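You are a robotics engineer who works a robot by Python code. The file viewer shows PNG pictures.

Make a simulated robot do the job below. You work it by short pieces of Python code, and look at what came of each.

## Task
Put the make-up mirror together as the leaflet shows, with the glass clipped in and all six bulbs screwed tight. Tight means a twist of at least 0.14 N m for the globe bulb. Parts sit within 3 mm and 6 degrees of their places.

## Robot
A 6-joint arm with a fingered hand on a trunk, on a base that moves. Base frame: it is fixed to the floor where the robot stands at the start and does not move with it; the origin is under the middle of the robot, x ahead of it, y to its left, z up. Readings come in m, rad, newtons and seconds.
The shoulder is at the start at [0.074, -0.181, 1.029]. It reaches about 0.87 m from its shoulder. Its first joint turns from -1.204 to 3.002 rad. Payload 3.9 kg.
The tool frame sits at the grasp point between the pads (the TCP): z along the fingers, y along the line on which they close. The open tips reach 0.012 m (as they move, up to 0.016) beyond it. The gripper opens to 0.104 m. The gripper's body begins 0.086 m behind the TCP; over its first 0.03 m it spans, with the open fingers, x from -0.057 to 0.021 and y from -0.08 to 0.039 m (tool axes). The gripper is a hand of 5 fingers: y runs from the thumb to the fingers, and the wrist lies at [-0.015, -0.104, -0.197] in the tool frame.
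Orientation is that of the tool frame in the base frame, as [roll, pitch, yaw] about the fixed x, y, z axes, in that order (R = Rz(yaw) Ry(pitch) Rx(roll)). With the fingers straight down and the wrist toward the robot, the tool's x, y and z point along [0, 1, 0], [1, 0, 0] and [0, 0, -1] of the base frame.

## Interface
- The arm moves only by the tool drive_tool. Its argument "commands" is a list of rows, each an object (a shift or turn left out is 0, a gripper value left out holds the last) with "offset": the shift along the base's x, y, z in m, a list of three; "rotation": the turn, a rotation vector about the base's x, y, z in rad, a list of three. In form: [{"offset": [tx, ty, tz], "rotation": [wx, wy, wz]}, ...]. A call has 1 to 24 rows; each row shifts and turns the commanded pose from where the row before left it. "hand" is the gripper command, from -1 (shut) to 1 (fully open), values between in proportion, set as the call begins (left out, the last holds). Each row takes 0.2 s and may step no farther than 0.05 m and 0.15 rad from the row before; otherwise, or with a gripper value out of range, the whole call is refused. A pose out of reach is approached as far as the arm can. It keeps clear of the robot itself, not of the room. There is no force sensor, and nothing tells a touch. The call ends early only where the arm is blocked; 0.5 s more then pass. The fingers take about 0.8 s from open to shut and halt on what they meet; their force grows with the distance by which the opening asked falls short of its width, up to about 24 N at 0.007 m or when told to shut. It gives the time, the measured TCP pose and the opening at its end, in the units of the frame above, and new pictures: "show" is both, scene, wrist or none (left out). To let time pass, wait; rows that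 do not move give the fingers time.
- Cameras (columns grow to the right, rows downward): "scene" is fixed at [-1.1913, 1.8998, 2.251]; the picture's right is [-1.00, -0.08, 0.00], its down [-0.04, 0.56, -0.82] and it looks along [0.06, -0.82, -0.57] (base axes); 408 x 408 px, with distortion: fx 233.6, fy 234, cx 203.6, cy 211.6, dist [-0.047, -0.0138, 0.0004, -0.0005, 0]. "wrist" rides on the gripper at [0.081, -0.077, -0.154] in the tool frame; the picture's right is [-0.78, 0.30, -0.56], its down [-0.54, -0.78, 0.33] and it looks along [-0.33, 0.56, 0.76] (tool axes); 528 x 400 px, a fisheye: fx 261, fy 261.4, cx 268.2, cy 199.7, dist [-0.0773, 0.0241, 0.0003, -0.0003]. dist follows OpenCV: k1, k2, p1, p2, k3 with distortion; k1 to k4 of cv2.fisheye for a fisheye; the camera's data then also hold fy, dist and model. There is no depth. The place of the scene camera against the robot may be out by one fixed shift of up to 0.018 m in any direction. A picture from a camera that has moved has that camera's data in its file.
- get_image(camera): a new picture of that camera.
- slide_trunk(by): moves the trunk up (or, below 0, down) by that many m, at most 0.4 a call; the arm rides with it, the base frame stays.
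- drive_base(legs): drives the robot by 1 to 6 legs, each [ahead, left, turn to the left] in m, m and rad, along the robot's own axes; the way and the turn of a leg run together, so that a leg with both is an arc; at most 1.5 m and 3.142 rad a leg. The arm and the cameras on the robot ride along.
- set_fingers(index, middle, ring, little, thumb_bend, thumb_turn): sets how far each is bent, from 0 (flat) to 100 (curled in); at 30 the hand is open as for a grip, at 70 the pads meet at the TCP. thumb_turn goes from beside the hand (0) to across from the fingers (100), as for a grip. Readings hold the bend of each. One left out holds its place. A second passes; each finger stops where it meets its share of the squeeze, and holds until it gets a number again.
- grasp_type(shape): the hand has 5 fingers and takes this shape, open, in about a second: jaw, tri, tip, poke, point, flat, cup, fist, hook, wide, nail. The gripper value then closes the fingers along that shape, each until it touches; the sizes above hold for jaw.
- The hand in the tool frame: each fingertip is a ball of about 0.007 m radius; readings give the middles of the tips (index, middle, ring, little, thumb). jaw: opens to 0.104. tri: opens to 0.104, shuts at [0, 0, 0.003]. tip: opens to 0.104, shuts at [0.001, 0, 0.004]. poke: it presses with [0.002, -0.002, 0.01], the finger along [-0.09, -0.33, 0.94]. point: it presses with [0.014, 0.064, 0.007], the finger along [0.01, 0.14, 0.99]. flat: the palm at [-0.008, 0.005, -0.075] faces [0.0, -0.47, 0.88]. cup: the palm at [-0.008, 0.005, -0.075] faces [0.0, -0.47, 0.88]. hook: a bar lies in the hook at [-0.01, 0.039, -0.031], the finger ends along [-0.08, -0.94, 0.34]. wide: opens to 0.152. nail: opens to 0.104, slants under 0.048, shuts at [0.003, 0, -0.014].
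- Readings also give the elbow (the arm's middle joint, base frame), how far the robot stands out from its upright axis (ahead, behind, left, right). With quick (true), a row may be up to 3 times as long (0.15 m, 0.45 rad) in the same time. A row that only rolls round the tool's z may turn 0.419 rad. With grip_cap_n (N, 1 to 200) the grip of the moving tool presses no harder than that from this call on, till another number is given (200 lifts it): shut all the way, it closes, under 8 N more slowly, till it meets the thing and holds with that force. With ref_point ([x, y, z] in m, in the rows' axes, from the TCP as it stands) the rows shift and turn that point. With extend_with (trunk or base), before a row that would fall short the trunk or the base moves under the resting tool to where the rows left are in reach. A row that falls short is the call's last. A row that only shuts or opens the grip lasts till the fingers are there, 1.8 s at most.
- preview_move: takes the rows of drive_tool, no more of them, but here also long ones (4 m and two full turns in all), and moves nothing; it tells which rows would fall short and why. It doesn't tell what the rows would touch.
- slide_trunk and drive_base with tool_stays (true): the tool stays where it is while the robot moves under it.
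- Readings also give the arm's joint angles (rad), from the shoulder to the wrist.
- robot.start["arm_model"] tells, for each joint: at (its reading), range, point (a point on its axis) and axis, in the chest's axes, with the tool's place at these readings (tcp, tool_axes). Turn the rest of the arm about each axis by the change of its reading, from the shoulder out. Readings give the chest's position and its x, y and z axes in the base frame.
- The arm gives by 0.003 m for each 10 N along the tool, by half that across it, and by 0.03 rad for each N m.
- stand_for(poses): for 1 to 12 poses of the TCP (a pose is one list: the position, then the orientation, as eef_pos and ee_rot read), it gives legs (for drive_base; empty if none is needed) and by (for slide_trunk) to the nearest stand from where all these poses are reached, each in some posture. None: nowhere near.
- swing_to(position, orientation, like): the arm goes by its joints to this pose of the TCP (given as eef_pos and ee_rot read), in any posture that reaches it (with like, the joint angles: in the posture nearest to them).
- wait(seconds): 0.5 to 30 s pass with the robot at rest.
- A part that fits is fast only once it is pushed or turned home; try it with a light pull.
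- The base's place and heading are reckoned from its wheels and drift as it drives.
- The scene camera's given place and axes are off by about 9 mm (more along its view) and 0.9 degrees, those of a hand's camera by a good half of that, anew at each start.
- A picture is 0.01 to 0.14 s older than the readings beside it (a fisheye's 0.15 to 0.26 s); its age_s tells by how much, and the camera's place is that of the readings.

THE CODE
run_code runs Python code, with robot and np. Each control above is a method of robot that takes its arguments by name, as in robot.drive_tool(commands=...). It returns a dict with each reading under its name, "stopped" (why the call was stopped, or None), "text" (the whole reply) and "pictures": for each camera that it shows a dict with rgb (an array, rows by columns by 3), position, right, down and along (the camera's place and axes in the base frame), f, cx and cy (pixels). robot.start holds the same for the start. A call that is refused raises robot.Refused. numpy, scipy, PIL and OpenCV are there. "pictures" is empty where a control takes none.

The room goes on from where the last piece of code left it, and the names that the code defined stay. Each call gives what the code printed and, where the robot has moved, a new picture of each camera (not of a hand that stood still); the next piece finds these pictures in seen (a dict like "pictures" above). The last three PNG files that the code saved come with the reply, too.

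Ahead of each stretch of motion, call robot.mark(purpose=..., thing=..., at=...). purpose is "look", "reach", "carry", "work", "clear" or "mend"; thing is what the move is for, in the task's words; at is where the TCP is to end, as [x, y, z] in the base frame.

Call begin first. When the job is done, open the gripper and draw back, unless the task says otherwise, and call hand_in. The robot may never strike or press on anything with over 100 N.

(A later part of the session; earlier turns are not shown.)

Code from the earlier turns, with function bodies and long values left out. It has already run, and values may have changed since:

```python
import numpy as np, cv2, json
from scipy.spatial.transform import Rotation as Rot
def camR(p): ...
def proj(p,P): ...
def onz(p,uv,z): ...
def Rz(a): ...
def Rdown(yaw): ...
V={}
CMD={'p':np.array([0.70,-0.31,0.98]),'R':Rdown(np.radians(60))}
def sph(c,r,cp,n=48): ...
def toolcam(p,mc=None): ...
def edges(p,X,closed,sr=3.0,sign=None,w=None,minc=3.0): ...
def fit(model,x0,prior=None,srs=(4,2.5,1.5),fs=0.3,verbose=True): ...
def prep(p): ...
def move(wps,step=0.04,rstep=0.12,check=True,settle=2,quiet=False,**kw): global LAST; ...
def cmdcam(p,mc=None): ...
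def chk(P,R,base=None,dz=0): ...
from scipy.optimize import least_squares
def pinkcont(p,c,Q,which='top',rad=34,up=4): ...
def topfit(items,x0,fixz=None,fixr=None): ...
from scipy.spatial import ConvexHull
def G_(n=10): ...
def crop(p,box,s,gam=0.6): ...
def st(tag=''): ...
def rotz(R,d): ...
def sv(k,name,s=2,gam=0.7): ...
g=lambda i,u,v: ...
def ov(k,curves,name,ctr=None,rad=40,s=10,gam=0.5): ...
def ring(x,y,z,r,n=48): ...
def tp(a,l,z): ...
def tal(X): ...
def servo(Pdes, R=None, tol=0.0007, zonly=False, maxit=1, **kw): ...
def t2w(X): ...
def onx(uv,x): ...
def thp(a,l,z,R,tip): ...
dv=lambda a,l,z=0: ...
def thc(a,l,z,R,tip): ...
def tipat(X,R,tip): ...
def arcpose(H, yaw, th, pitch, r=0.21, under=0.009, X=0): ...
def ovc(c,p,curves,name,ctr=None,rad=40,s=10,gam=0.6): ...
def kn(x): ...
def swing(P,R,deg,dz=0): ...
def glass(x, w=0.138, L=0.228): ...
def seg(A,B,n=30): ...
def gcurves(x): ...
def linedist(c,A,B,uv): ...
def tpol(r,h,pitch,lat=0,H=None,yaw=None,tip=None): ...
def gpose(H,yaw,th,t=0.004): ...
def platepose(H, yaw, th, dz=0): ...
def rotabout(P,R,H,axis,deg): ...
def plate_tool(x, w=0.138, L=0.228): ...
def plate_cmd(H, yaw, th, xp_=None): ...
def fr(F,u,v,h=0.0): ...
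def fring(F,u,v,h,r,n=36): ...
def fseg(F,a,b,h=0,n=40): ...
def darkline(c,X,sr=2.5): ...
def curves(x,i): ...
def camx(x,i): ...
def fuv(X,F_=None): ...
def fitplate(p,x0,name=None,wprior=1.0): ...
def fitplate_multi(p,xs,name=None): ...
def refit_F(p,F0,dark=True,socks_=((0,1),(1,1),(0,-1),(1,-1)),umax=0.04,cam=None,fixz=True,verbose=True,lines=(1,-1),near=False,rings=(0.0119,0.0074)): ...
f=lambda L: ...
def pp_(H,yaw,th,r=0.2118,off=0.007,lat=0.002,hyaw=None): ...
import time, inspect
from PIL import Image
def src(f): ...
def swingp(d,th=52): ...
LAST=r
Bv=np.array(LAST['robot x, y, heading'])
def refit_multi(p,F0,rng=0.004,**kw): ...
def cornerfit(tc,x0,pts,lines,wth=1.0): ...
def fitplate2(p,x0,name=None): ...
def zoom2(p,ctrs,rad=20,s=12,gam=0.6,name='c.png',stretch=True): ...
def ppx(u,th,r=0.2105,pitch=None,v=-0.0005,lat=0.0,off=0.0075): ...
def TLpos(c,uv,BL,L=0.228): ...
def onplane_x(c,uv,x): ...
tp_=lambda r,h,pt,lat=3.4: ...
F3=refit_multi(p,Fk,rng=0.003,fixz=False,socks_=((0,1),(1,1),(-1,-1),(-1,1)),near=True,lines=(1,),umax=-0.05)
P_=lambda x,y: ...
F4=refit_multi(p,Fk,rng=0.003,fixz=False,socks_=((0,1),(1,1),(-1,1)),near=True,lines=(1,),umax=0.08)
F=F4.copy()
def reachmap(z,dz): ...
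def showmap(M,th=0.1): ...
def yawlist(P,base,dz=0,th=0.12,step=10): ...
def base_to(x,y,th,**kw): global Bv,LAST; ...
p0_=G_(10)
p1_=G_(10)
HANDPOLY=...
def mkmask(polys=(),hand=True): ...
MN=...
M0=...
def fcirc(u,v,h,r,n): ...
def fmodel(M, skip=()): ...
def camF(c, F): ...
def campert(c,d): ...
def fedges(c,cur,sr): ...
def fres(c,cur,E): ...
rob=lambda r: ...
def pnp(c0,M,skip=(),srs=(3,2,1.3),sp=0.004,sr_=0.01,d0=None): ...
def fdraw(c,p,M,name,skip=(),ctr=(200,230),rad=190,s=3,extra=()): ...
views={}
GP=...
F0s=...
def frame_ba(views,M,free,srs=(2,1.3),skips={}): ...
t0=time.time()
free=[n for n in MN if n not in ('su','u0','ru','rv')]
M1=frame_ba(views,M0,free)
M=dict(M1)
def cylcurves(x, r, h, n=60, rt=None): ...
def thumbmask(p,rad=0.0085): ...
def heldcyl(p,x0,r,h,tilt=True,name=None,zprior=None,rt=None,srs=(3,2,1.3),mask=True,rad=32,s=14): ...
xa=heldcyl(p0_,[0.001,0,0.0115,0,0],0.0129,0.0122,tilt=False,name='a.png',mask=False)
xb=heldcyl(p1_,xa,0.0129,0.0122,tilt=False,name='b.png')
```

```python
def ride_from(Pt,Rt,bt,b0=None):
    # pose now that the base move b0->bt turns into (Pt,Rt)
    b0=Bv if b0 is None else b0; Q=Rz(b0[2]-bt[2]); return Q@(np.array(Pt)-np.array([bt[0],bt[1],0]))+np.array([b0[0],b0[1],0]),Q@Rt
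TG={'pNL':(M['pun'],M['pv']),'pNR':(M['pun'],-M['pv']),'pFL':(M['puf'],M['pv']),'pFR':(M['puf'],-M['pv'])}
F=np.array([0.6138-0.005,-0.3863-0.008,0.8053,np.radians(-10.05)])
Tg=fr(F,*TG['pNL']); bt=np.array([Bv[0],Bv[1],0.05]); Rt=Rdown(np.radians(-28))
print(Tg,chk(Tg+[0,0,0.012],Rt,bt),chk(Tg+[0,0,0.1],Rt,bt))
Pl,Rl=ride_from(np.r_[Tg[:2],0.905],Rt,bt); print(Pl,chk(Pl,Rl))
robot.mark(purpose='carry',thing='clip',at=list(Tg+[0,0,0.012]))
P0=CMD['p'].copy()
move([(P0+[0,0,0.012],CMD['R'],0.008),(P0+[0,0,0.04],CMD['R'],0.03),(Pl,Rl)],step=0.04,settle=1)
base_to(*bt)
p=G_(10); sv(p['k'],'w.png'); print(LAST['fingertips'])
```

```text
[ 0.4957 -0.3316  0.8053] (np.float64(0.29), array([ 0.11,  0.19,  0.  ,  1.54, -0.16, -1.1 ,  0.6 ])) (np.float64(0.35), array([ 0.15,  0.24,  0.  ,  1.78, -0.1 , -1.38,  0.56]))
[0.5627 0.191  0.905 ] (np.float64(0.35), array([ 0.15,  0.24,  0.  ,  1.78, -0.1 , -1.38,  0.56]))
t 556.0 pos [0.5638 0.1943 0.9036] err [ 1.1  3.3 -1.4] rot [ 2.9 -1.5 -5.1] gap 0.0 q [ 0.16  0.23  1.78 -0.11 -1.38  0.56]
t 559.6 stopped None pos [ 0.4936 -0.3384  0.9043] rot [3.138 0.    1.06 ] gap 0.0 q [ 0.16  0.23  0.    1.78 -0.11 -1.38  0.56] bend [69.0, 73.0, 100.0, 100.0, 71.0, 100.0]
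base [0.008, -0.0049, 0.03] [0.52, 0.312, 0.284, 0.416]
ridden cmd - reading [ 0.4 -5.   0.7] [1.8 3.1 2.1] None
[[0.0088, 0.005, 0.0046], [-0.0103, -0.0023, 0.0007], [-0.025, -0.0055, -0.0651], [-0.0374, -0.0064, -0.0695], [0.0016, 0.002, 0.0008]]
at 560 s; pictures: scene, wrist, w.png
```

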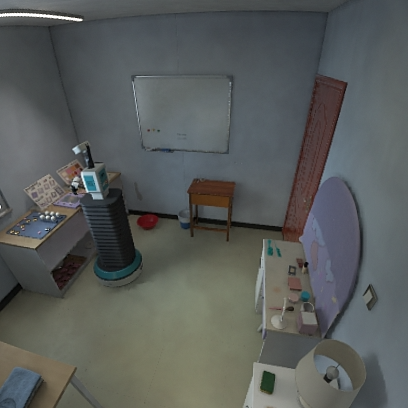

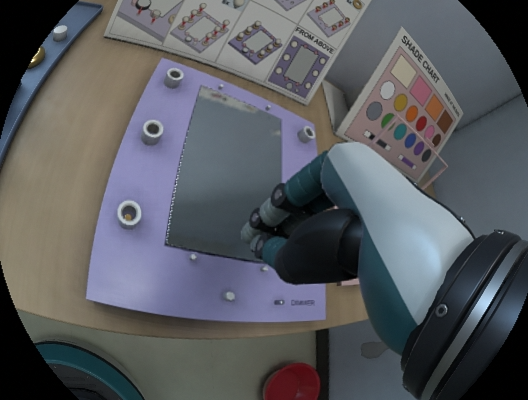

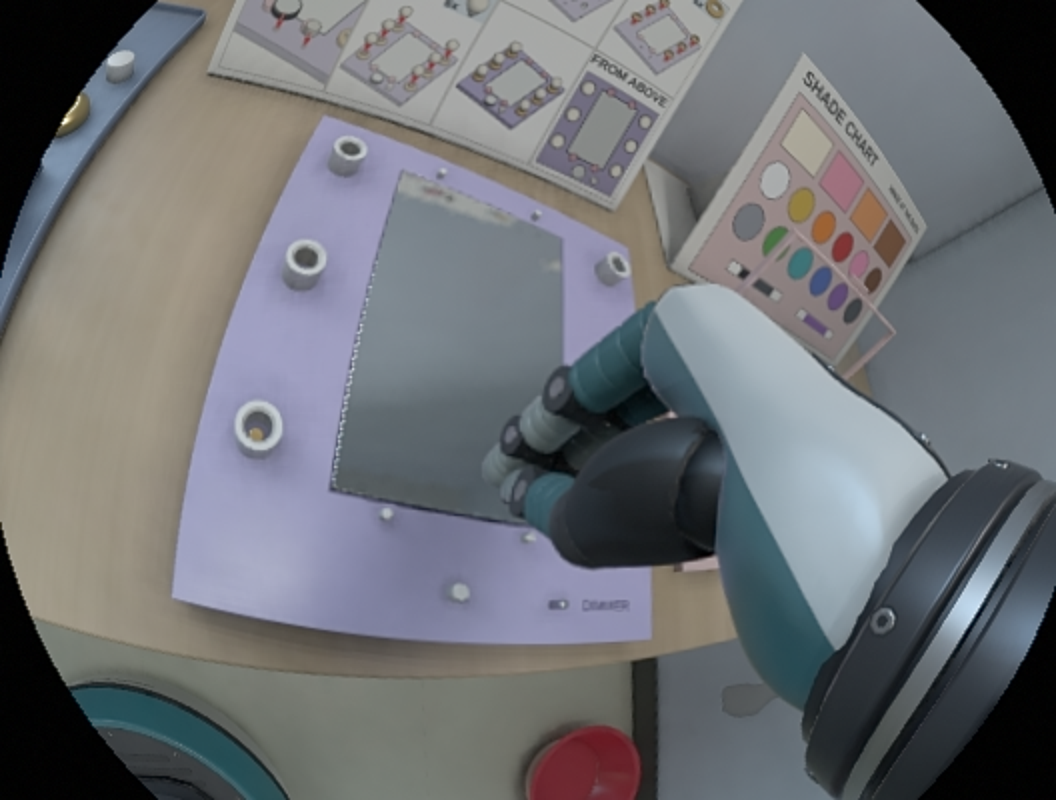

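```python
pF1=p
def scene_avg(n=12):
    return np.mean([robot.get_image(camera='scene')['pictures']['scene']['rgb'].astype(np.float32) for _ in range(n)],0)
sa=scene_avg()
def scrop(a,box=(0,190,100,250),s=12,gam=0.7,name='s.png'):
    Image.fromarray((np.clip(a/255,0,1)**gam*255).astype(np.uint8)).crop(box).resize(((box[2]-box[0])*s,(box[3]-box[1])*s),Image.BICUBIC).save(name)
scrop(sa)
```

```text
at 562 s; pictures: s.png
```

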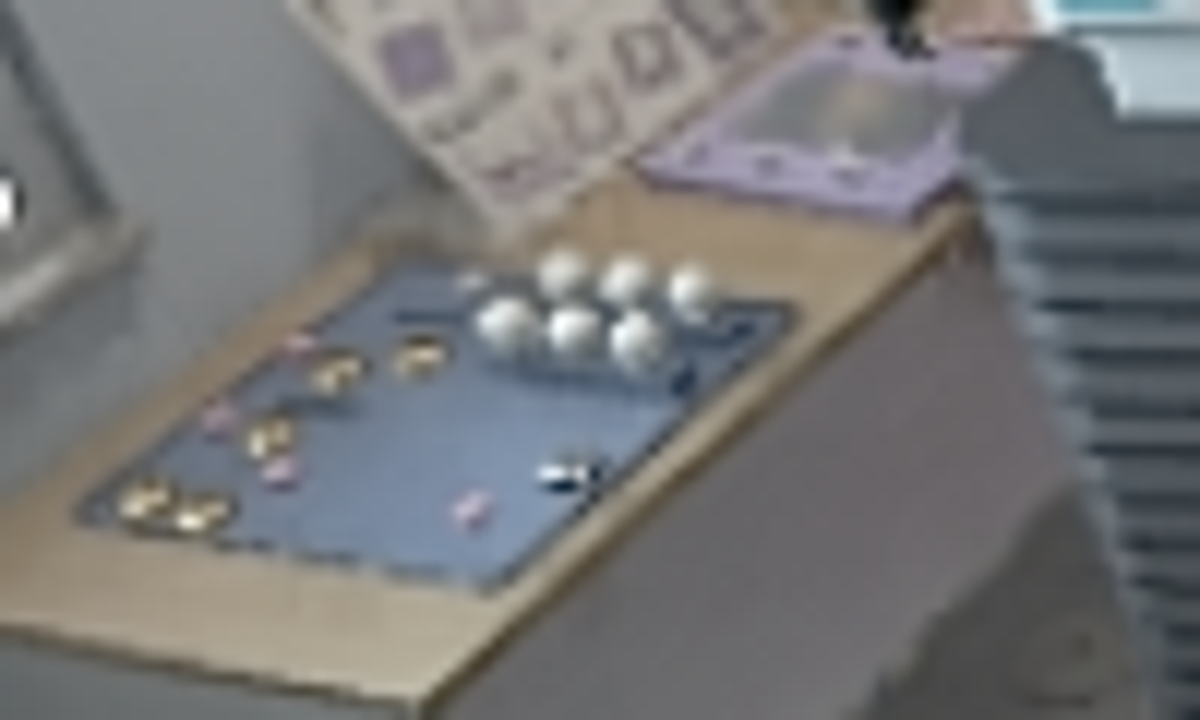

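```python
def locate(p,F0,skip=(),polys=(),multi=0.0,name=None,M_=None,verbose=True):
    # camera in frame coordinates by PnP; returns (camera in frame axes, F as 3D transform cmd<-frame)
    M_=M if M_ is None else M_
    cc=cmdcam(p); c0=camF(cc,F0); c0['mask']=mkmask(polys); res=[]
    offs=[(0,0)] if not multi else [(a,b) for a in np.arange(-multi,multi+1e-6,0.005) for b in np.arange(-multi,multi+1e-6,0.005)]
    if multi:
        cur=fmodel(M_,skip); sc=[]
        for a,b in offs:
            for th in (-0.015,0,0.015):
                d=np.r_[a,b,0,0,0,th]; E=fedges(campert(c0,d),cur,3); s=least_squares(lambda y: np.r_[rob(fres(campert(c0,np.r_[y[0],y[1],0,0,0,y[2]]),cur,E)/0.5),0.01*y],[a,b,th],x_scale=[0.001,0.001,0.003],max_nfev=6)
                sc.append((np.sum(np.abs(s.fun[:-3])<0.8),np.r_[s.x[0],s.x[1],0,0,0,s.x[2]]))
        sc.sort(key=lambda a:-a[0]); c0=campert(c0,sc[0][1])
    d,med,ni,n=pnp(c0,M_,skip); cf=campert(c0,d)
    Q=camR(cc)@camR(cf).T; t=cc['position']-Q@cf['position']
    # planar F anchored near the tool
    Xt=Q.T@(p['cp']-t); yaw=np.arctan2(Q[1,0],Q[0,0]); Xa=np.r_[Xt[:2],0]; Fo=np.r_[(Q@Xa+t)-Rz(yaw)@Xa,yaw]
    if verbose: print('locate med',round(med,2),ni,n,'F',np.round(Fo[:3],4),round(np.degrees(yaw),2),'tilt mrad',np.round(Q[:2,2]*1000,1),'TCP in frame',np.round(Xt*1000,1))
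    if name: fdraw(cf,p,M_,name,skip)
    return cf,Fo,Q,t
t0=time.time(); cf,Fo,Q_,t_=locate(pF1,F,multi=0.01,name='o.png'); print(time.time()-t0); F=Fo
bt=np.array([0.003,-0.003,0.972])
robot.mark(purpose='mend',thing='clip',at=[0.615,0.237,0.795])
base_to(*bt)
move([(np.array([0.615,0.237,0.84]),Rdown(np.radians(22)))],step=0.03,settle=3,hand=-0.22,grip_cap_n=200)
p=G_(10); c=cmdcam(p); zoom2(p,[(230,255)],rad=45,s=9,gam=0.8)
```

```text
locate med 0.08 444 470 F [ 0.6149 -0.3856  0.8062] -9.55 tilt mrad [-0.6  0.5] TCP in frame [-126.2   21.5   98.8]
11.374748706817627
t 566.0 stopped None pos [0.5626 0.1896 0.9043] rot [ 3.14  -0.002  1.988] gap 0.0 q [ 0.16  0.23  0.    1.78 -0.11 -1.38  0.56] bend [69.0, 73.0, 100.0, 100.0, 70.0, 100.0]
base [0.0008, 0.0004, 0.963] [0.52, 0.324, 0.284, 0.416]
ridden cmd - reading [-0.4 -0.3  0.7] [-2.5  0.6  7.1] None
t 567.7 pos [0.614  0.2367 0.8381] err [-1.  -0.3 -1.9] rot [ 2.4 -0.7 -3.8] gap 0.0404 q [ 0.35  0.18  1.3  -0.18 -1.1   0.6 ]
box origin 185 210 scale 9
at 568 s; pictures: scene, wrist, o.png, c.png
```

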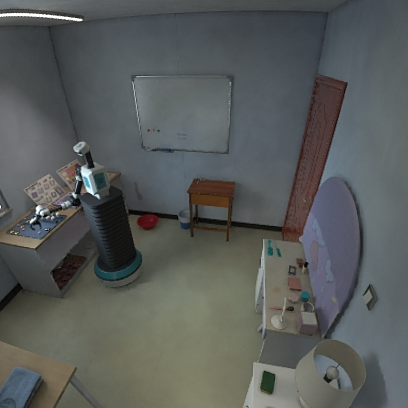

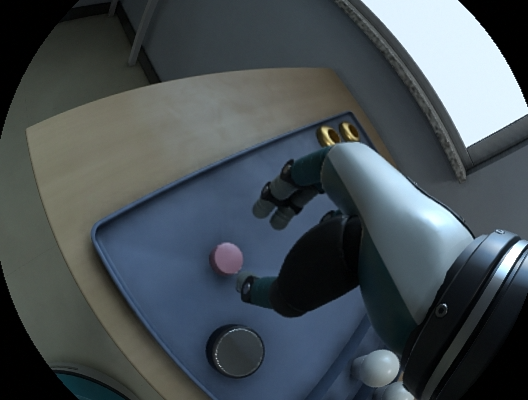

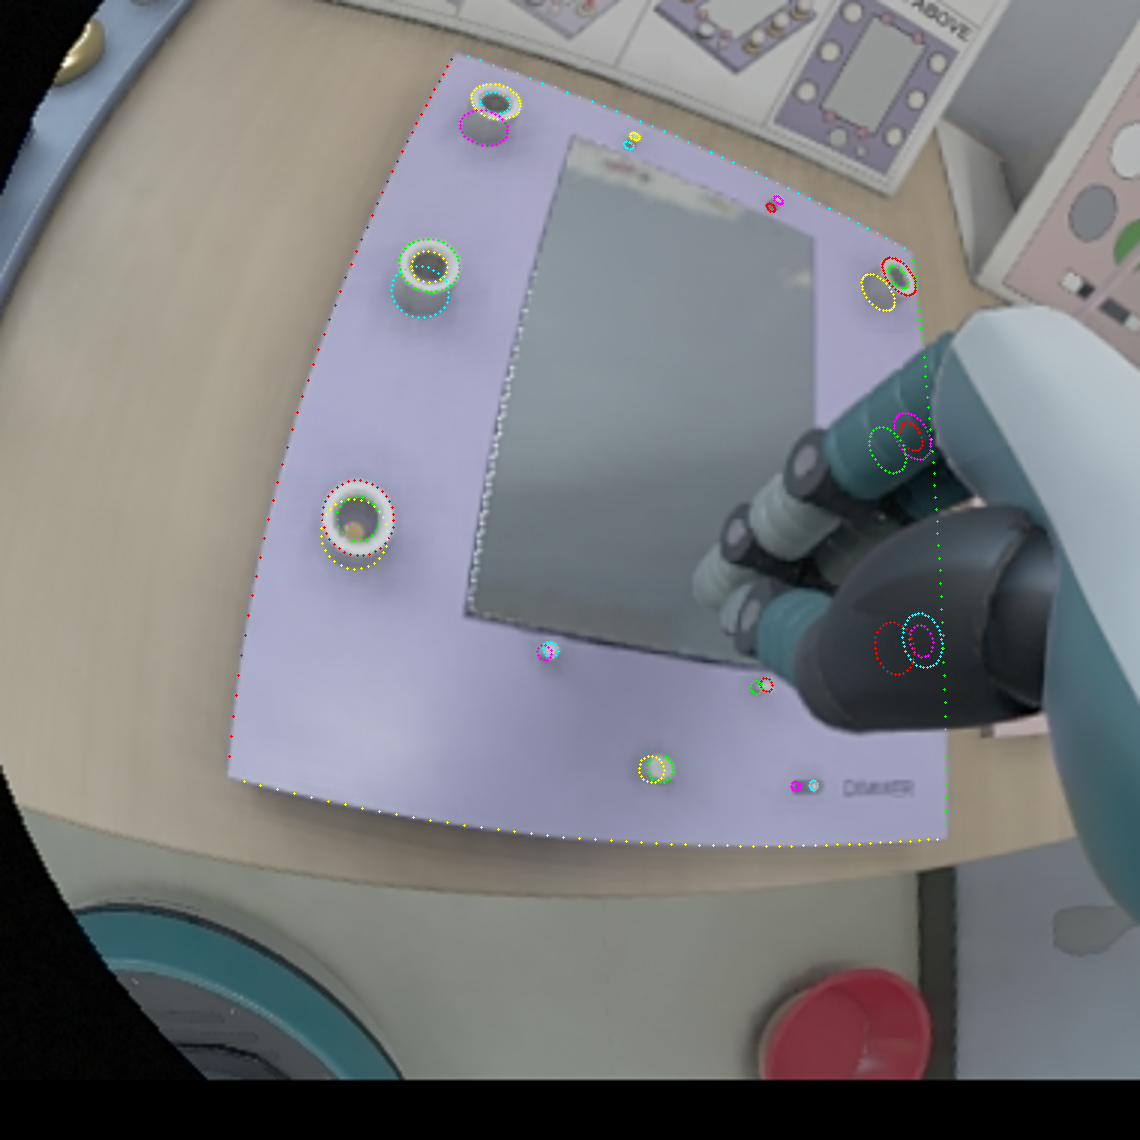

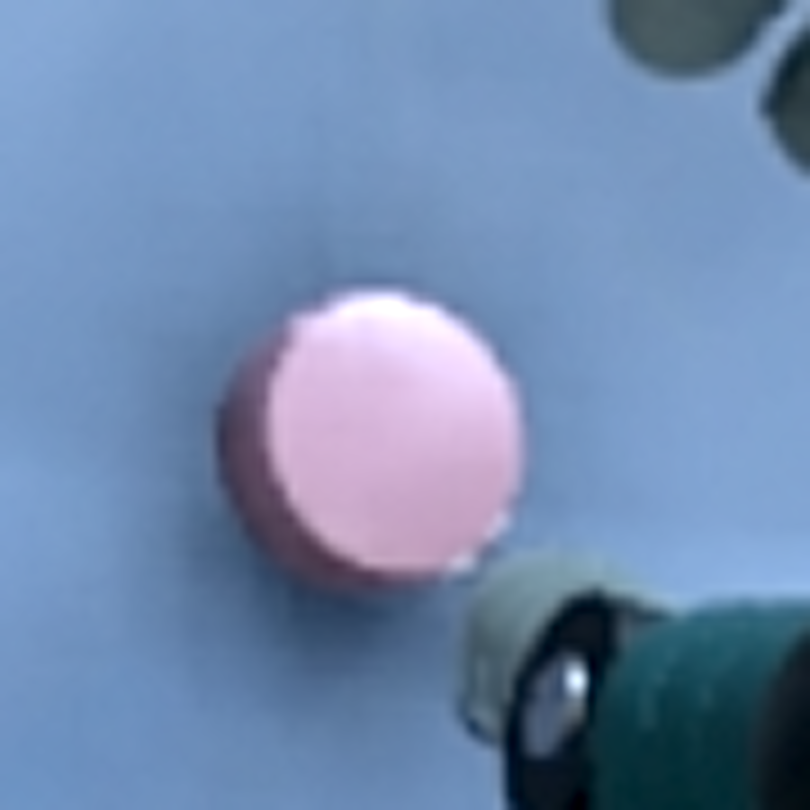

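```python
def t2world(p,x): return p['cp']+p['cR']@np.array(x[:3])
def w2tool(p,X): return p['cR'].T@(np.array(X)-p['cp'])
def findclip(p,guess,zf=0.785,name=None):
    c=cmdcam(p); Q0=np.r_[guess[:2],zf+0.0122]
    uv=pinkcont(p,c,Q0,'top'); x,md=topfit([(c,uv)],np.r_[onz(c,[uv.mean(0)],Q0[2])[0],0.013],fixz=Q0[2])
    x0=np.r_[w2tool(p,np.r_[x[:2],zf]),0,0]
    xa=heldcyl(p,x0,0.013,0.0122,tilt=False,zprior=(x0[2],0.0001),name=name); xf=heldcyl(p,xa,0.013,0.0122,tilt=False)
    print('clip',np.round(t2world(p,xa),4),'free z',np.round(t2world(p,xf),4),'top r',round(x[3],4)); return t2world(p,xa)
Qc=findclip(p,onz(c,[[228.5,257.5]],0.7972)[0],name='a.png')
Rg=CMD['R'].copy(); T=np.r_[(Qc-0.0005*Rg[:,0])[:2],0.7948]
robot.mark(purpose='reach',thing='clip',at=list(T))
move([(T+[0,0,0.014],Rg,0.02),(T,Rg,0.007)],settle=2)
p0_=G_(6); print(LAST['fingertips'])
move([],check=False,settle=3,hand=-1,grip_cap_n=12)
p1_=G_(6); print(LAST['fingertips'])
robot.mark(purpose='carry',thing='clip',at=list(Tg+[0,0,0.012]))
move([(T+[0,0,0.016],Rg,0.006)],settle=2)
p2_=G_(6); print(LAST['fingertips'])
ims=[np.array(crop(q,(220,195,305,290),5,0.6)) for q in (p0_,p1_,p2_)]; Image.fromarray(np.hstack(ims)).save('c.png')
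```

```text
clip [0.6105 0.2389 0.7851] free z [0.6091 0.2394 0.7879] top r 0.0129
t 569.0 pos [0.6106 0.2388 0.7965] err [-0.1  0.4  1.7] rot [ 3.9 -4.4 -2.8] gap 0.0404 q [ 0.36  0.16  1.15 -0.22 -0.96  0.65]
[[0.0085, 0.0264, 0.0042], [-0.0081, 0.0282, 0.004], [-0.0251, -0.0072, -0.0558], [-0.0373, -0.0078, -0.0616], [-0.0005, -0.028, 0.0037]]
t 570.2 pos [0.6104 0.2391 0.797 ] err [-0.3  0.7  2.2] rot [ 2.1  0.2 -1.8] gap 0.0205 q [ 0.36  0.16  1.15 -0.22 -0.96  0.64]
[[0.0089, 0.0149, 0.0031], [-0.0085, 0.0159, 0.004], [-0.0251, -0.0072, -0.0558], [-0.0373, -0.0078, -0.0616], [0.0001, -0.0235, 0.0024]]
t 571.4 pos [0.6104 0.2387 0.8097] err [-0.3  0.3 -1.1] rot [ 2.1  0.2 -1.8] gap 0.0192 q [ 0.35  0.16  1.21 -0.21 -1.    0.63]
[[0.0089, 0.0149, 0.0031], [-0.0081, 0.0152, 0.0037], [-0.0242, -0.0057, -0.0637], [-0.0364, -0.0056, -0.0708], [0.0002, -0.0203, 0.0023]]
at 571 s; pictures: scene, wrist, a.png, c.png
```

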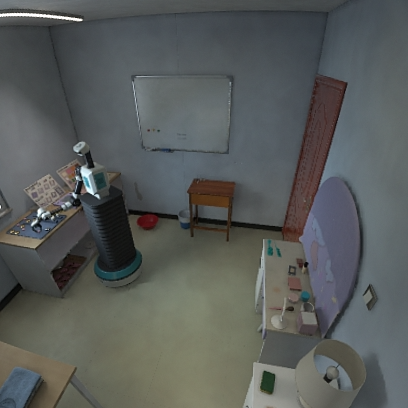

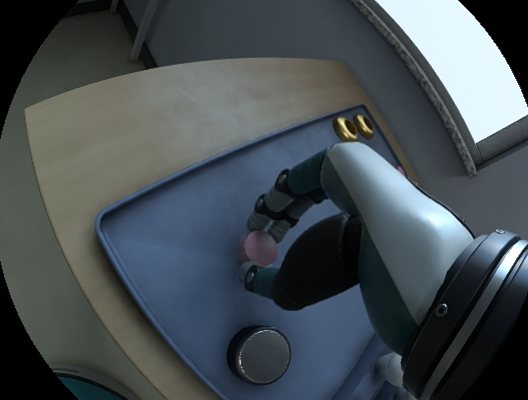

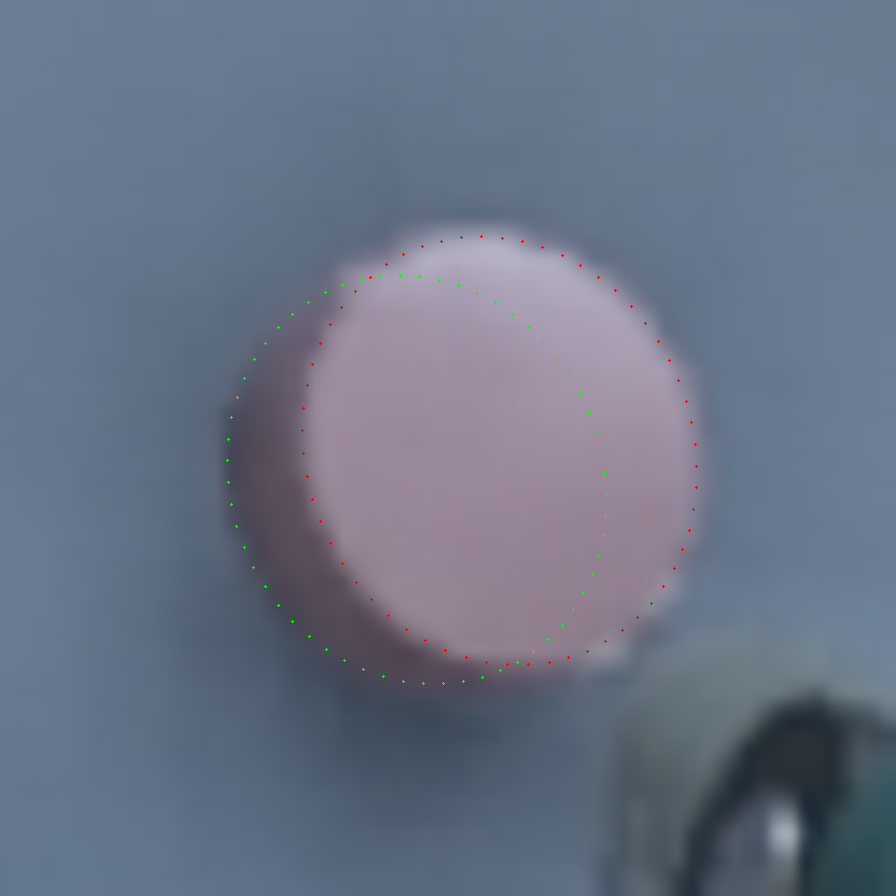

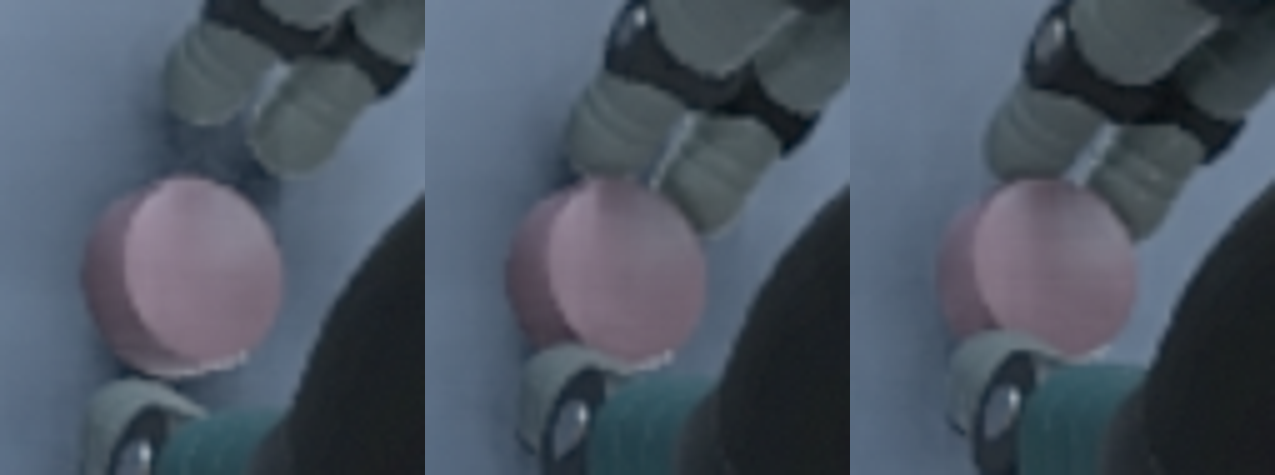

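```python
def kincentre(p):
    T=np.array(p['tips'])[[0,1,4]]; A=2*(T[1:,:2]-T[0,:2]); b=(T[1:,:2]**2).sum(1)-(T[0,:2]**2).sum(); c_=np.linalg.solve(A,b); return np.r_[c_,np.linalg.norm(T[0,:2]-c_)]
for q in (p0_,p1_,p2_):
    print(np.round(heldcyl(q,[0,0,0.0105,0,0],0.013,0.0122,tilt=False)*1000,2),np.round(heldcyl(q,[0,0,0.0105,0,0],0.013,0.0122,tilt=True)*1000,2),np.round(heldcyl(q,[0,0,0.0105,0,0],0.013,0.0122,tilt=True,zprior=(0.0105,0.0001))*1000,2),np.round(kincentre(q)*1000,2))
Tg=fr(F,*TG['pNL']); bt=np.array([Bv[0],Bv[1],0.07]); Rt=Rdown(np.radians(-28))
Pl,Rl=ride_from(np.r_[Tg[:2],0.90],Rt,bt)
P0=CMD['p'].copy()
move([(P0+[0,0,0.025],CMD['R'],0.025),(Pl,Rl)],step=0.035,settle=1)
assert LAST['finger_gap']>0.012
base_to(*bt)
p=G_(10); sv(p['k'],'w.png'); print(LAST['fingertips'])
xh=heldcyl(p,[0,0,0.0105,0,0],0.013,0.0122,tilt=True,zprior=(0.0105,0.0001),name='a.png'); print(np.round(xh*1000,2),np.round(kincentre(p)*1000,2))
```

```text
[ 0.16 -2.27 10.68  0.    0.  ] [ 0.93 -2.88  9.66 12.85 30.18] [ 0.5  -2.45 10.47  9.15 23.56] [-2.73  0.31 28.4 ]
[ 0.21 -2.24 10.96  0.    0.  ] [ 0.88 -3.03  9.84 24.67 22.52] [ 0.61 -2.64 10.48 18.72 20.88] [-0.86 -3.07 20.45]
[ 0.47 -2.32  9.24 -0.   -0.  ] [ -0.06  -2.24   9.64   9.81 -34.66] [ -0.39  -1.7   10.49   1.32 -35.06] [ 0.11 -1.6  18.7 ]
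t 572.9 pos [0.5651 0.1884 0.8976] err [-2.2  1.5 -2.4] rot [  0.5  -3.7 -11.1] gap 0.0192 q [ 0.16  0.23  1.76 -0.12 -1.36  0.58]
t 575.7 stopped None pos [ 0.5056 -0.3178  0.8979] rot [3.139 0.    1.084] gap 0.0185 q [ 0.16  0.23  0.    1.76 -0.12 -1.36  0.58] bend [64.0, 64.0, 100.0, 100.0, 61.0, 100.0]
base [-0.0005, -0.0039, 0.078] [0.525, 0.312, 0.284, 0.42]
ridden cmd - reading [-3.  -6.4  2.1] [1.2 2.3 6.1] None
[[0.0085, 0.0148, 0.0036], [-0.0081, 0.0152, 0.0037], [-0.0256, -0.0039, -0.066], [-0.0363, -0.0051, -0.0694], [0.0002, -0.0203, 0.0023]]
[ -0.36  -1.37  10.49   0.39 -19.04] [-0.2  -1.67 18.63]
at 576 s; pictures: scene, wrist, w.png, a.png
```

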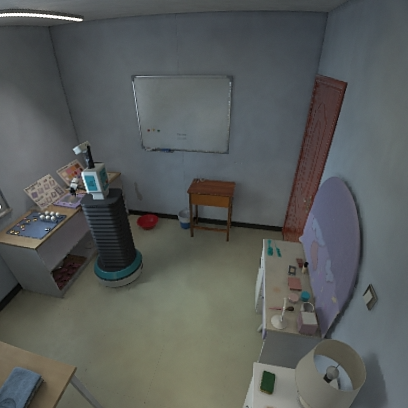

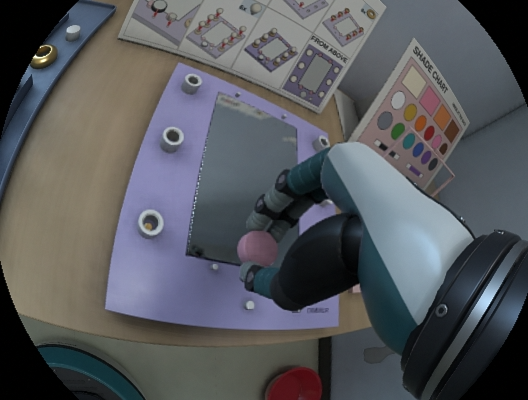

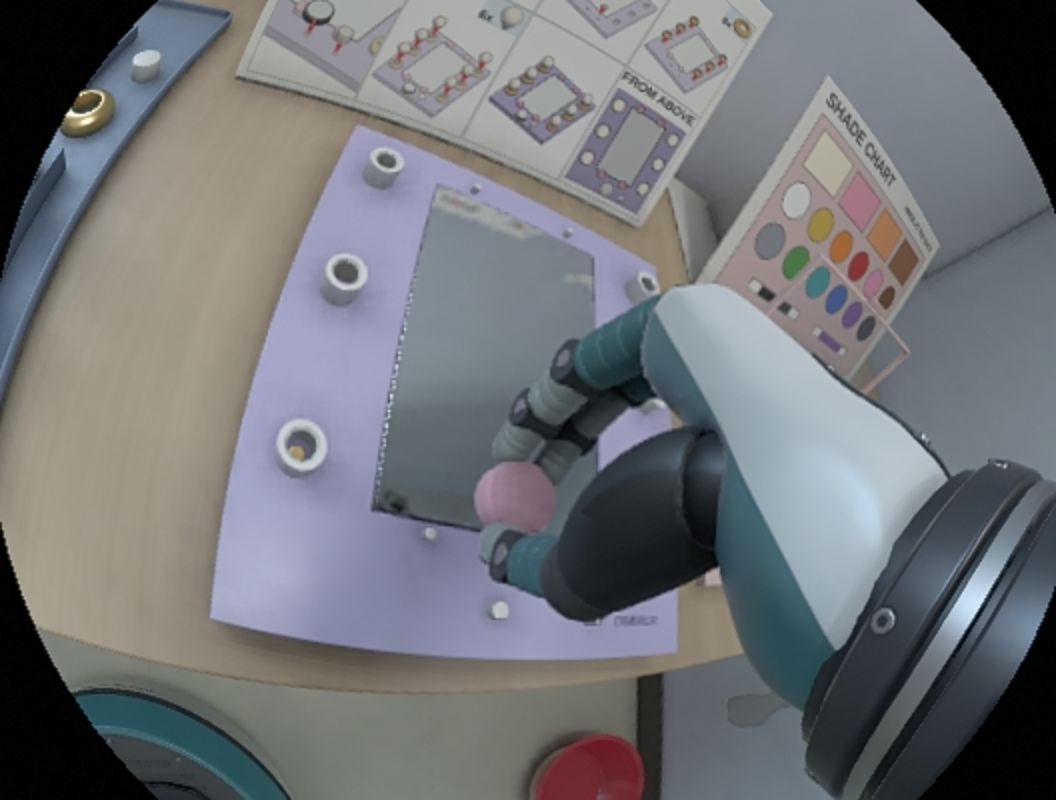

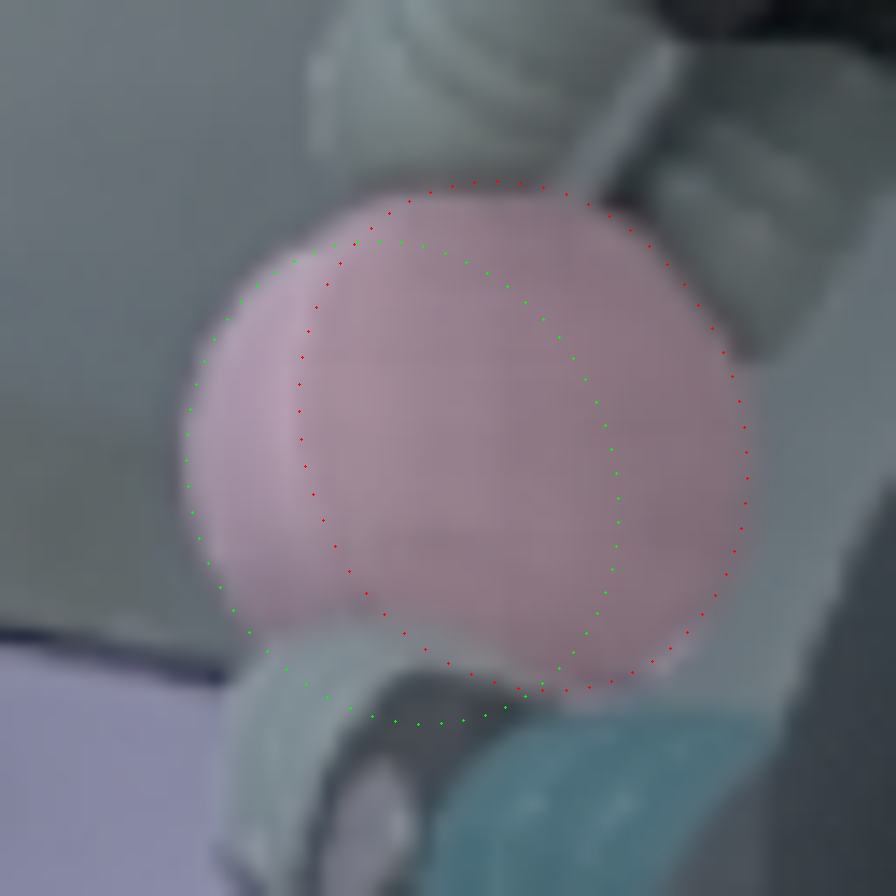

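```python
def partpoly(p,x,r,h):
    t,b=cylcurves(np.r_[x[:3],0,0],r+0.003,h); uv=proj(toolcam(p),np.vstack([t,b])); return uv[ConvexHull(uv).vertices]
def partF(p,x,Q,t): return Q.T@(t2world(p,x)-t)
xh=np.array([-0.0003,-0.0015,0.0105,0,0])
cf,F,Q_,t_=locate(p,F,multi=0.01,polys=[partpoly(p,xh,0.013,0.0122)])
tgt=np.r_[TG['pNL'],0.0105]; Xf=partF(p,xh,Q_,t_); print(np.round(Xf*1000,1))
T=CMD['p']+Q_@(tgt-Xf)
move([(T+[0,0,0.02],None,0.03),(T,None,0.012)],settle=3)
p=G_(10); cf,F,Q_,t_=locate(p,F,polys=[partpoly(p,xh,0.013,0.0122)],name='o.png')
xh2=heldcyl(p,xh,0.013,0.0122,tilt=True,zprior=(0.0105,0.0001),name='a.png'); print(np.round(xh2*1000,2),np.round(kincentre(p)*1000,2))
print('part-target',np.round((partF(p,xh2,Q_,t_)-np.r_[TG['pNL'],0])*1000,2))
```

```text
locate med 0.08 393 419 F [ 0.6131 -0.3859  0.8074] -9.29 tilt mrad [ 1.2 -0.3] TCP in frame [-119.1   43.    92.6]
[-120.6   43.2   82.1]
t 577.2 pos [ 0.5033 -0.318   0.826 ] err [ 2.6  7.1 -2.4] rot [-1.2 -2.3 -6.1] gap 0.0179 q [ 0.12  0.2   1.57 -0.17 -1.14  0.62]
locate med 0.09 408 448 F [ 0.6122 -0.3869  0.8074] -9.34 tilt mrad [-0.6 -0.3] TCP in frame [-120.1   42.9   21. ]
[  -0.52   -0.6    10.5  -105.89  -91.1 ] [ 0.88 -1.42 18.89]
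part-target [ 1.51  0.55 10.51]
at 577 s; pictures: scene, wrist, o.png, a.png
```

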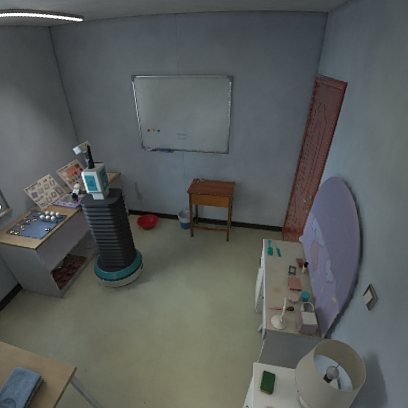

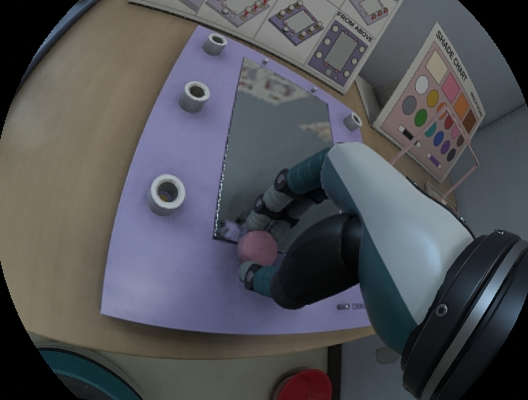

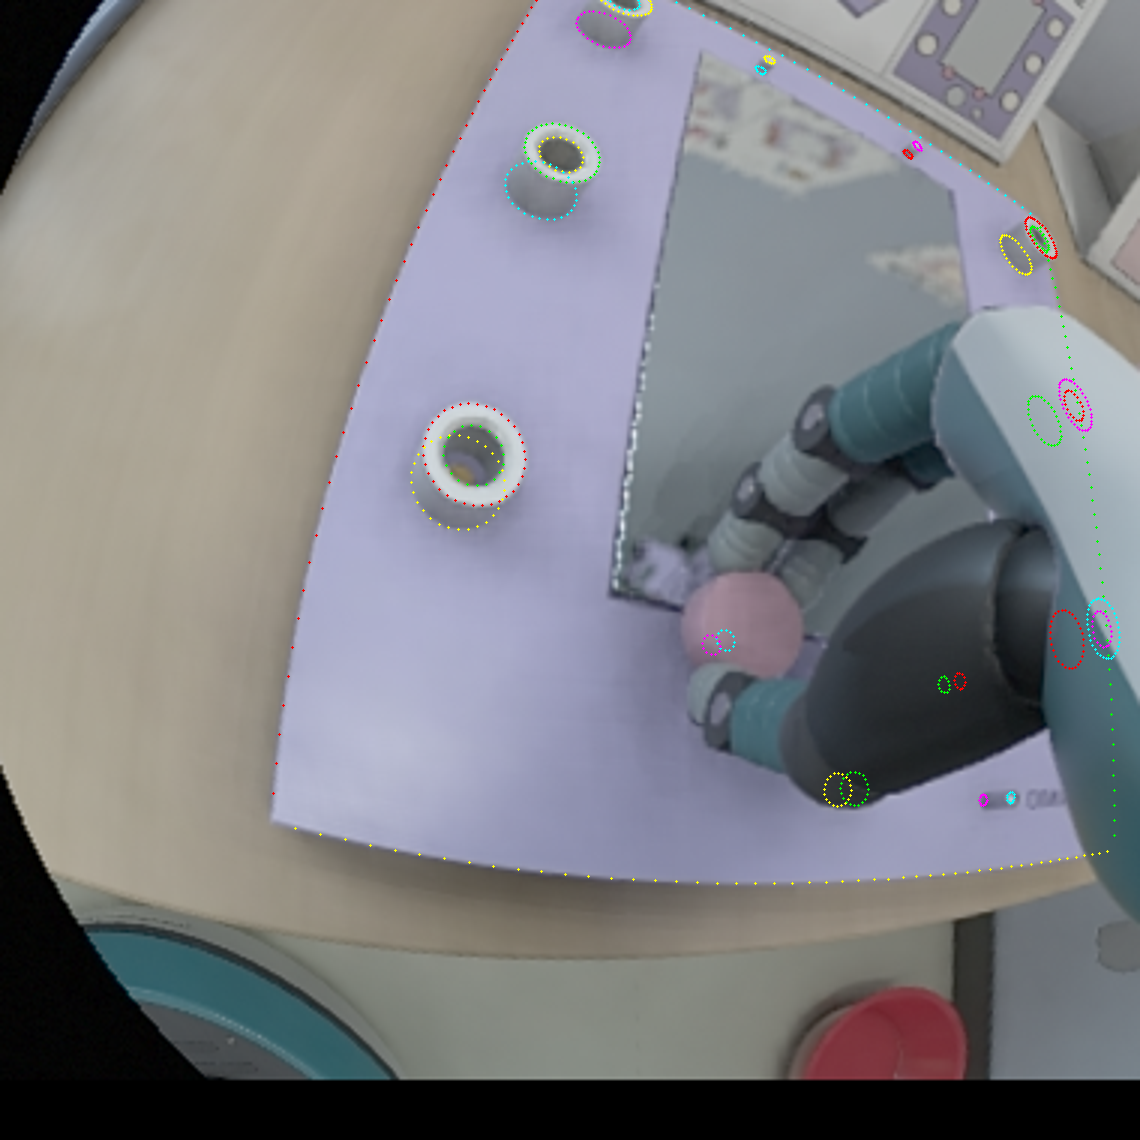

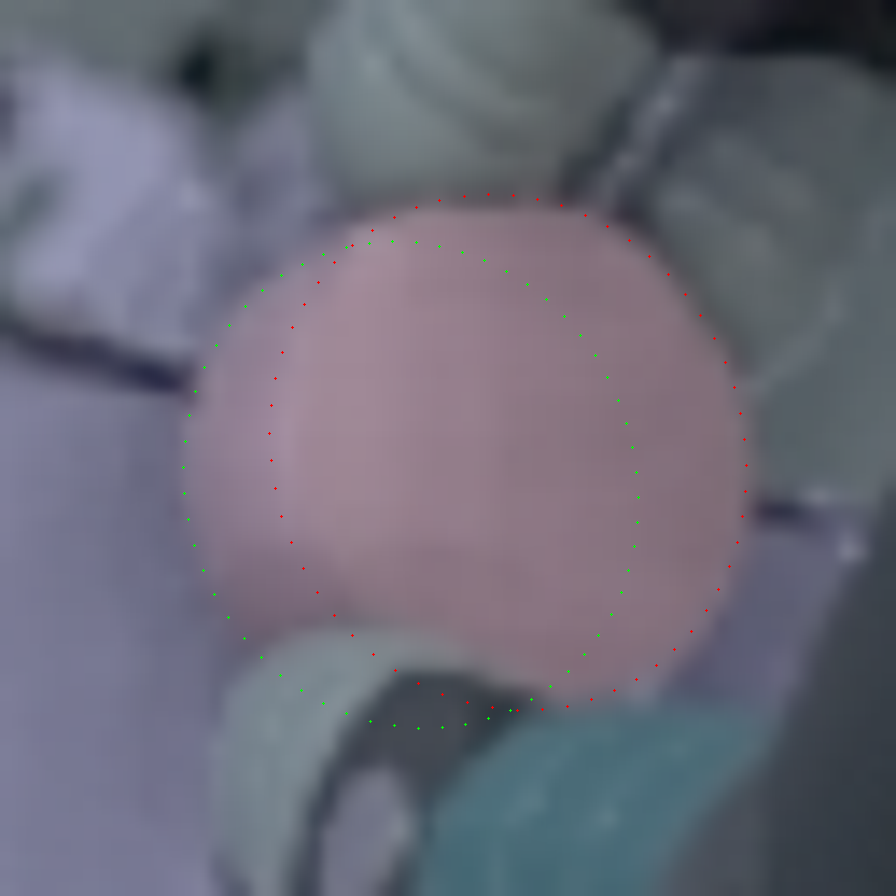

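```python
def strip_(ps,ctr=(257,248),rad=26,s=8,name='c.png',ch=None):
    ims=[]
    for q in ps:
        u,v=ctr; a=np.array(q['rgb'],np.float32)[v-rad:v+rad,u-rad:u+rad]; a=cv2.resize(a,None,fx=s,fy=s,interpolation=cv2.INTER_CUBIC)
        lo,hi=np.percentile(a,8),np.percentile(a,99.5); ims.append((np.clip((a-lo)/(hi-lo),0,1)*255).astype(np.uint8))
    Image.fromarray(np.hstack(ims)).save(name)
strip_([p2_,V[p['k']-1],p])
for q in (p1_,p2_,V[p['k']-1],p): print(q['k'],np.round(np.array(q['tips'])[[0,1,4]]*1000,1).tolist())
```

```text
266 [[8.9, 14.9, 3.1], [-8.5, 15.9, 4.0], [0.1, -23.5, 2.4]]
267 [[8.9, 14.9, 3.1], [-8.1, 15.2, 3.7], [0.2, -20.3, 2.3]]
268 [[8.5, 14.8, 3.6], [-8.1, 15.2, 3.7], [0.2, -20.3, 2.3]]
269 [[10.9, 14.6, 4.1], [-8.1, 15.2, 3.7], [0.2, -20.3, 2.3]]
at 577 s; pictures: c.png
```

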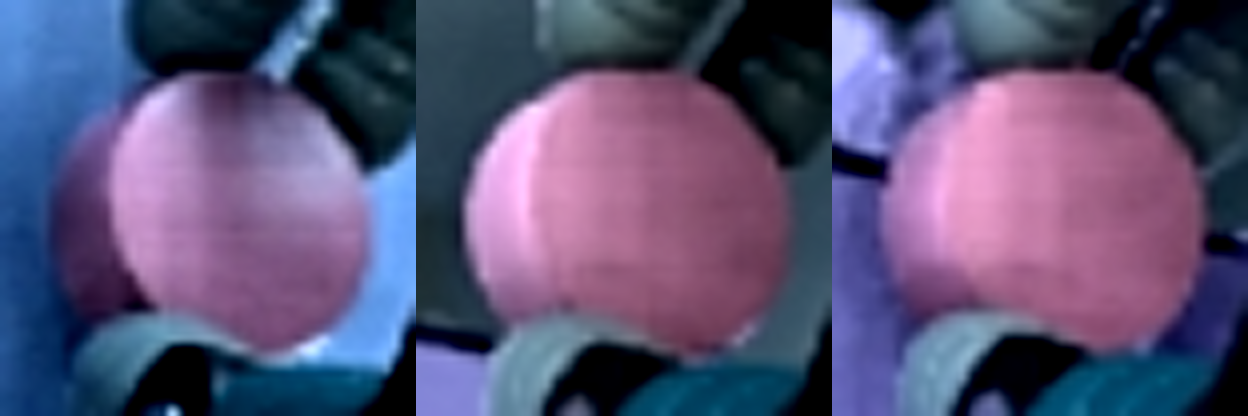

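```python
def silcurve(c,P,n=70):
    uv=proj(c,P); h=ConvexHull(uv).vertices; X=P[np.r_[h,h[0]]]; d=np.r_[0,np.cumsum(np.linalg.norm(np.diff(uv[np.r_[h,h[0]]],axis=0),axis=1))]
    # start at a steady place (leftmost point)
    i0=np.argmin(uv[h][:,0]+0.3*uv[h][:,1]); s=(d[i0]+np.linspace(0,d[-1],n,endpoint=False))%d[-1]
    return np.stack([np.interp(s,d,X[:,k]) for k in range(3)],1)
def lathe(x,prof,n=72):
    R=Rot.from_rotvec([x[3],x[4],0]).as_matrix(); t=np.linspace(0,2*np.pi,n,endpoint=False); C=np.stack([np.cos(t),np.sin(t),0*t],1)@R.T
    return np.concatenate([np.array(x[:3])-h*R[:,2]+C*r for r,h in prof])
def silfit(p,x0,prof,w=None,zprior=None,tilt=0.0,name=None,srs=(3,2,1.5),masks=None,rad=32,s=14,minc=2.0,cam=None,xyprior=None):
    tc=prep(toolcam(p)) if cam is None else cam; tc['mask']=mkmask([thumbmask(p)] if masks is None else masks,hand=False); x=np.array(x0,float)
    for sr in srs:
        S=silcurve(tc,lathe(x,prof)); i,e,n,st=edges(tc,S,True,sr,w=w,minc=minc)
        def f(x):
            uv=proj(tc,lathe(x,prof)); r=(uv@n.T).max(0)-np.sum(e*n,1)   # support function
            return np.r_[rob(r/0.3),x[3:5]/(tilt or 1e-4),[] if zprior is None else [(x[2]-zprior[0])/zprior[1]],[] if xyprior is None else (x[:2]-xyprior[0])/xyprior[1]]
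        s_=least_squares(f,x,x_scale=[0.001]*3+[0.02]*2); x=s_.x
    silfit.med=float(np.median(np.abs(s_.fun[:len(i)]))*0.3); silfit.n=len(i); silfit.e=e
    if name:
        im=ovc(tc,p,[silcurve(tc,lathe(x,prof),120)],None,rad=rad,s=s,gam=0.6); u,v=proj(tc,silcurve(tc,lathe(x,prof),120)).mean(0).astype(int)
        for a in e: cv2.circle(im,(int((a[0]-u+rad+0.5)*s),int((a[1]-v+rad+0.5)*s)),2,(0,255,0),-1)
        Image.fromarray(im).save(name)
    return x
CLIP=[(0.013,0),(0.013,0.0122)]; WP=(-1,1,0)
for q in (p0_,p1_,p2_,V[p['k']-1],p):
    x=silfit(q,xh,CLIP,w=WP,zprior=(0.0105,0.0001),name='a.png'); m=silfit.med; x2=silfit(q,xh,CLIP,w=WP); print(q['k'],np.round(x[:3]*1000,2),round(m,2),np.round(x2[:3]*1000,2))
print('part-target',np.round((partF(p,x,Q_,t_)-np.r_[TG['pNL'],0])*1000,2))
```

```text
265 [ 0.29 -2.18 10.44] 0.13 [ 0.95 -2.86  9.05]
266 [ 0.5  -2.13 10.48] 0.13 [ 0.78 -2.47  9.85]
267 [-0.32 -1.5  10.47] 0.13 [ 0.36 -2.36  8.77]
268 [-0.32 -1.25 10.47] 0.14 [ 0.28 -2.06  8.96]
269 [-0.26 -1.13 10.47] 0.12 [ 0.3  -1.91  9.06]
part-target [ 1.08  0.97 10.53]
at 577 s; pictures: a.png
```

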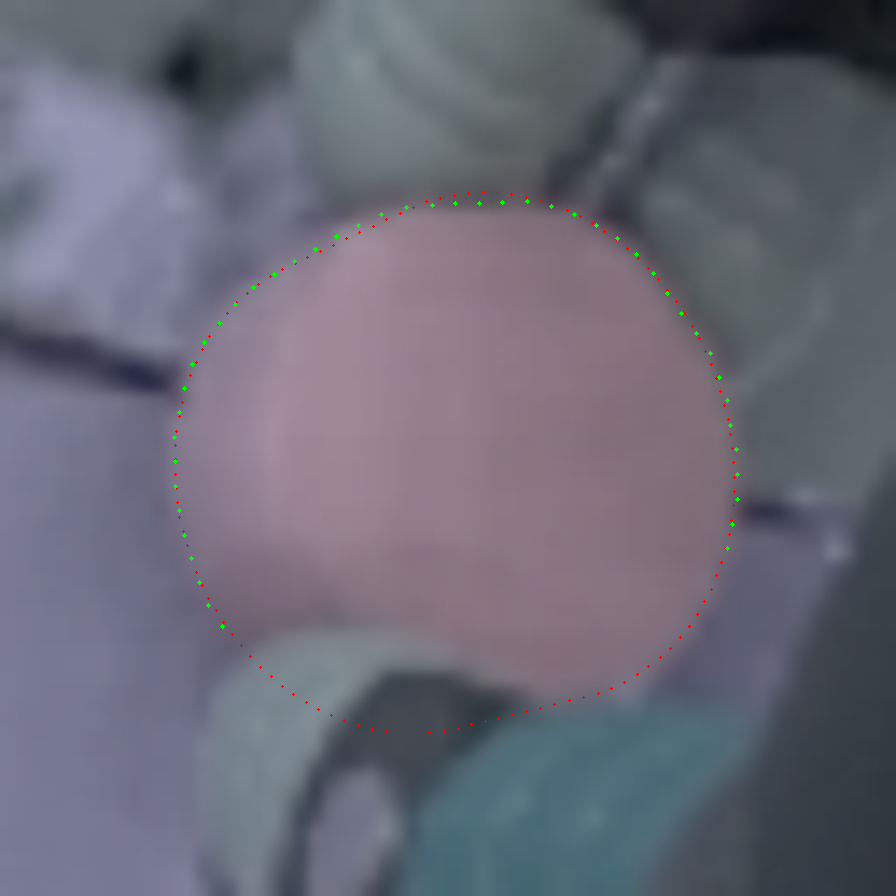

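```python
xh=np.array([-0.0001,-0.0014,0.0101,0,0])
Xf=partF(p,xh,Q_,t_); print(np.round((Xf-np.r_[TG['pNL'],0])*1000,2))
T0=CMD['p']+Q_@(np.r_[TG['pNL'],0]-Xf)   # TCP for the seated clip
move([(T0+[0,0,0.009],None,0.003),(T0+[0,0,0.009],None),(T0+[0,0,0.003],None,0.002)],settle=3)
def clipstate(tg,skip=(),name='a.png'):
    global p,cf,F,Q_,t_
    p=G_(10); cf,F,Q_,t_=locate(p,F,skip=skip,polys=[partpoly(p,xh,0.013,0.0122)])
    x=silfit(p,xh,CLIP,w=WP,zprior=(xh[2],0.0001),name=name); x2=silfit(p,xh,CLIP,w=WP,xyprior=(xh[:2],0.0003))
    print('in hand',np.round(x[:3]*1000,2),np.round(x2[:3]*1000,2),'kin',np.round(kincentre(p)*1000,2),'part-target',np.round((partF(p,x,Q_,t_)-np.r_[tg,0])*1000,2),np.round((partF(p,x2,Q_,t_)-np.r_[tg,0])*1000,2))
clipstate(TG['pNL'],skip=('pNL',))
```

```text
[ 0.88  1.2  10.9 ]
t 579.1 pos [ 0.5024 -0.3178  0.8196] err [ 2.8  8.3 -0.9] rot [-1.2 -2.3 -6.1] gap 0.0185 q [ 0.11  0.2   1.55 -0.18 -1.12  0.63]
locate med 0.09 407 453 F [ 0.6126 -0.3872  0.8069] -9.34 tilt mrad [ 0.2 -1.2] TCP in frame [-121.4   41.9   13.6]
in hand [ 0.1  -1.46 10.1 ] [ 0.03 -1.4  10.22] kin [-0.68 -1.8  18.57] part-target [-0.45  0.47  3.45] [-0.42  0.38  3.33]
at 579 s; pictures: scene, wrist, a.png
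```

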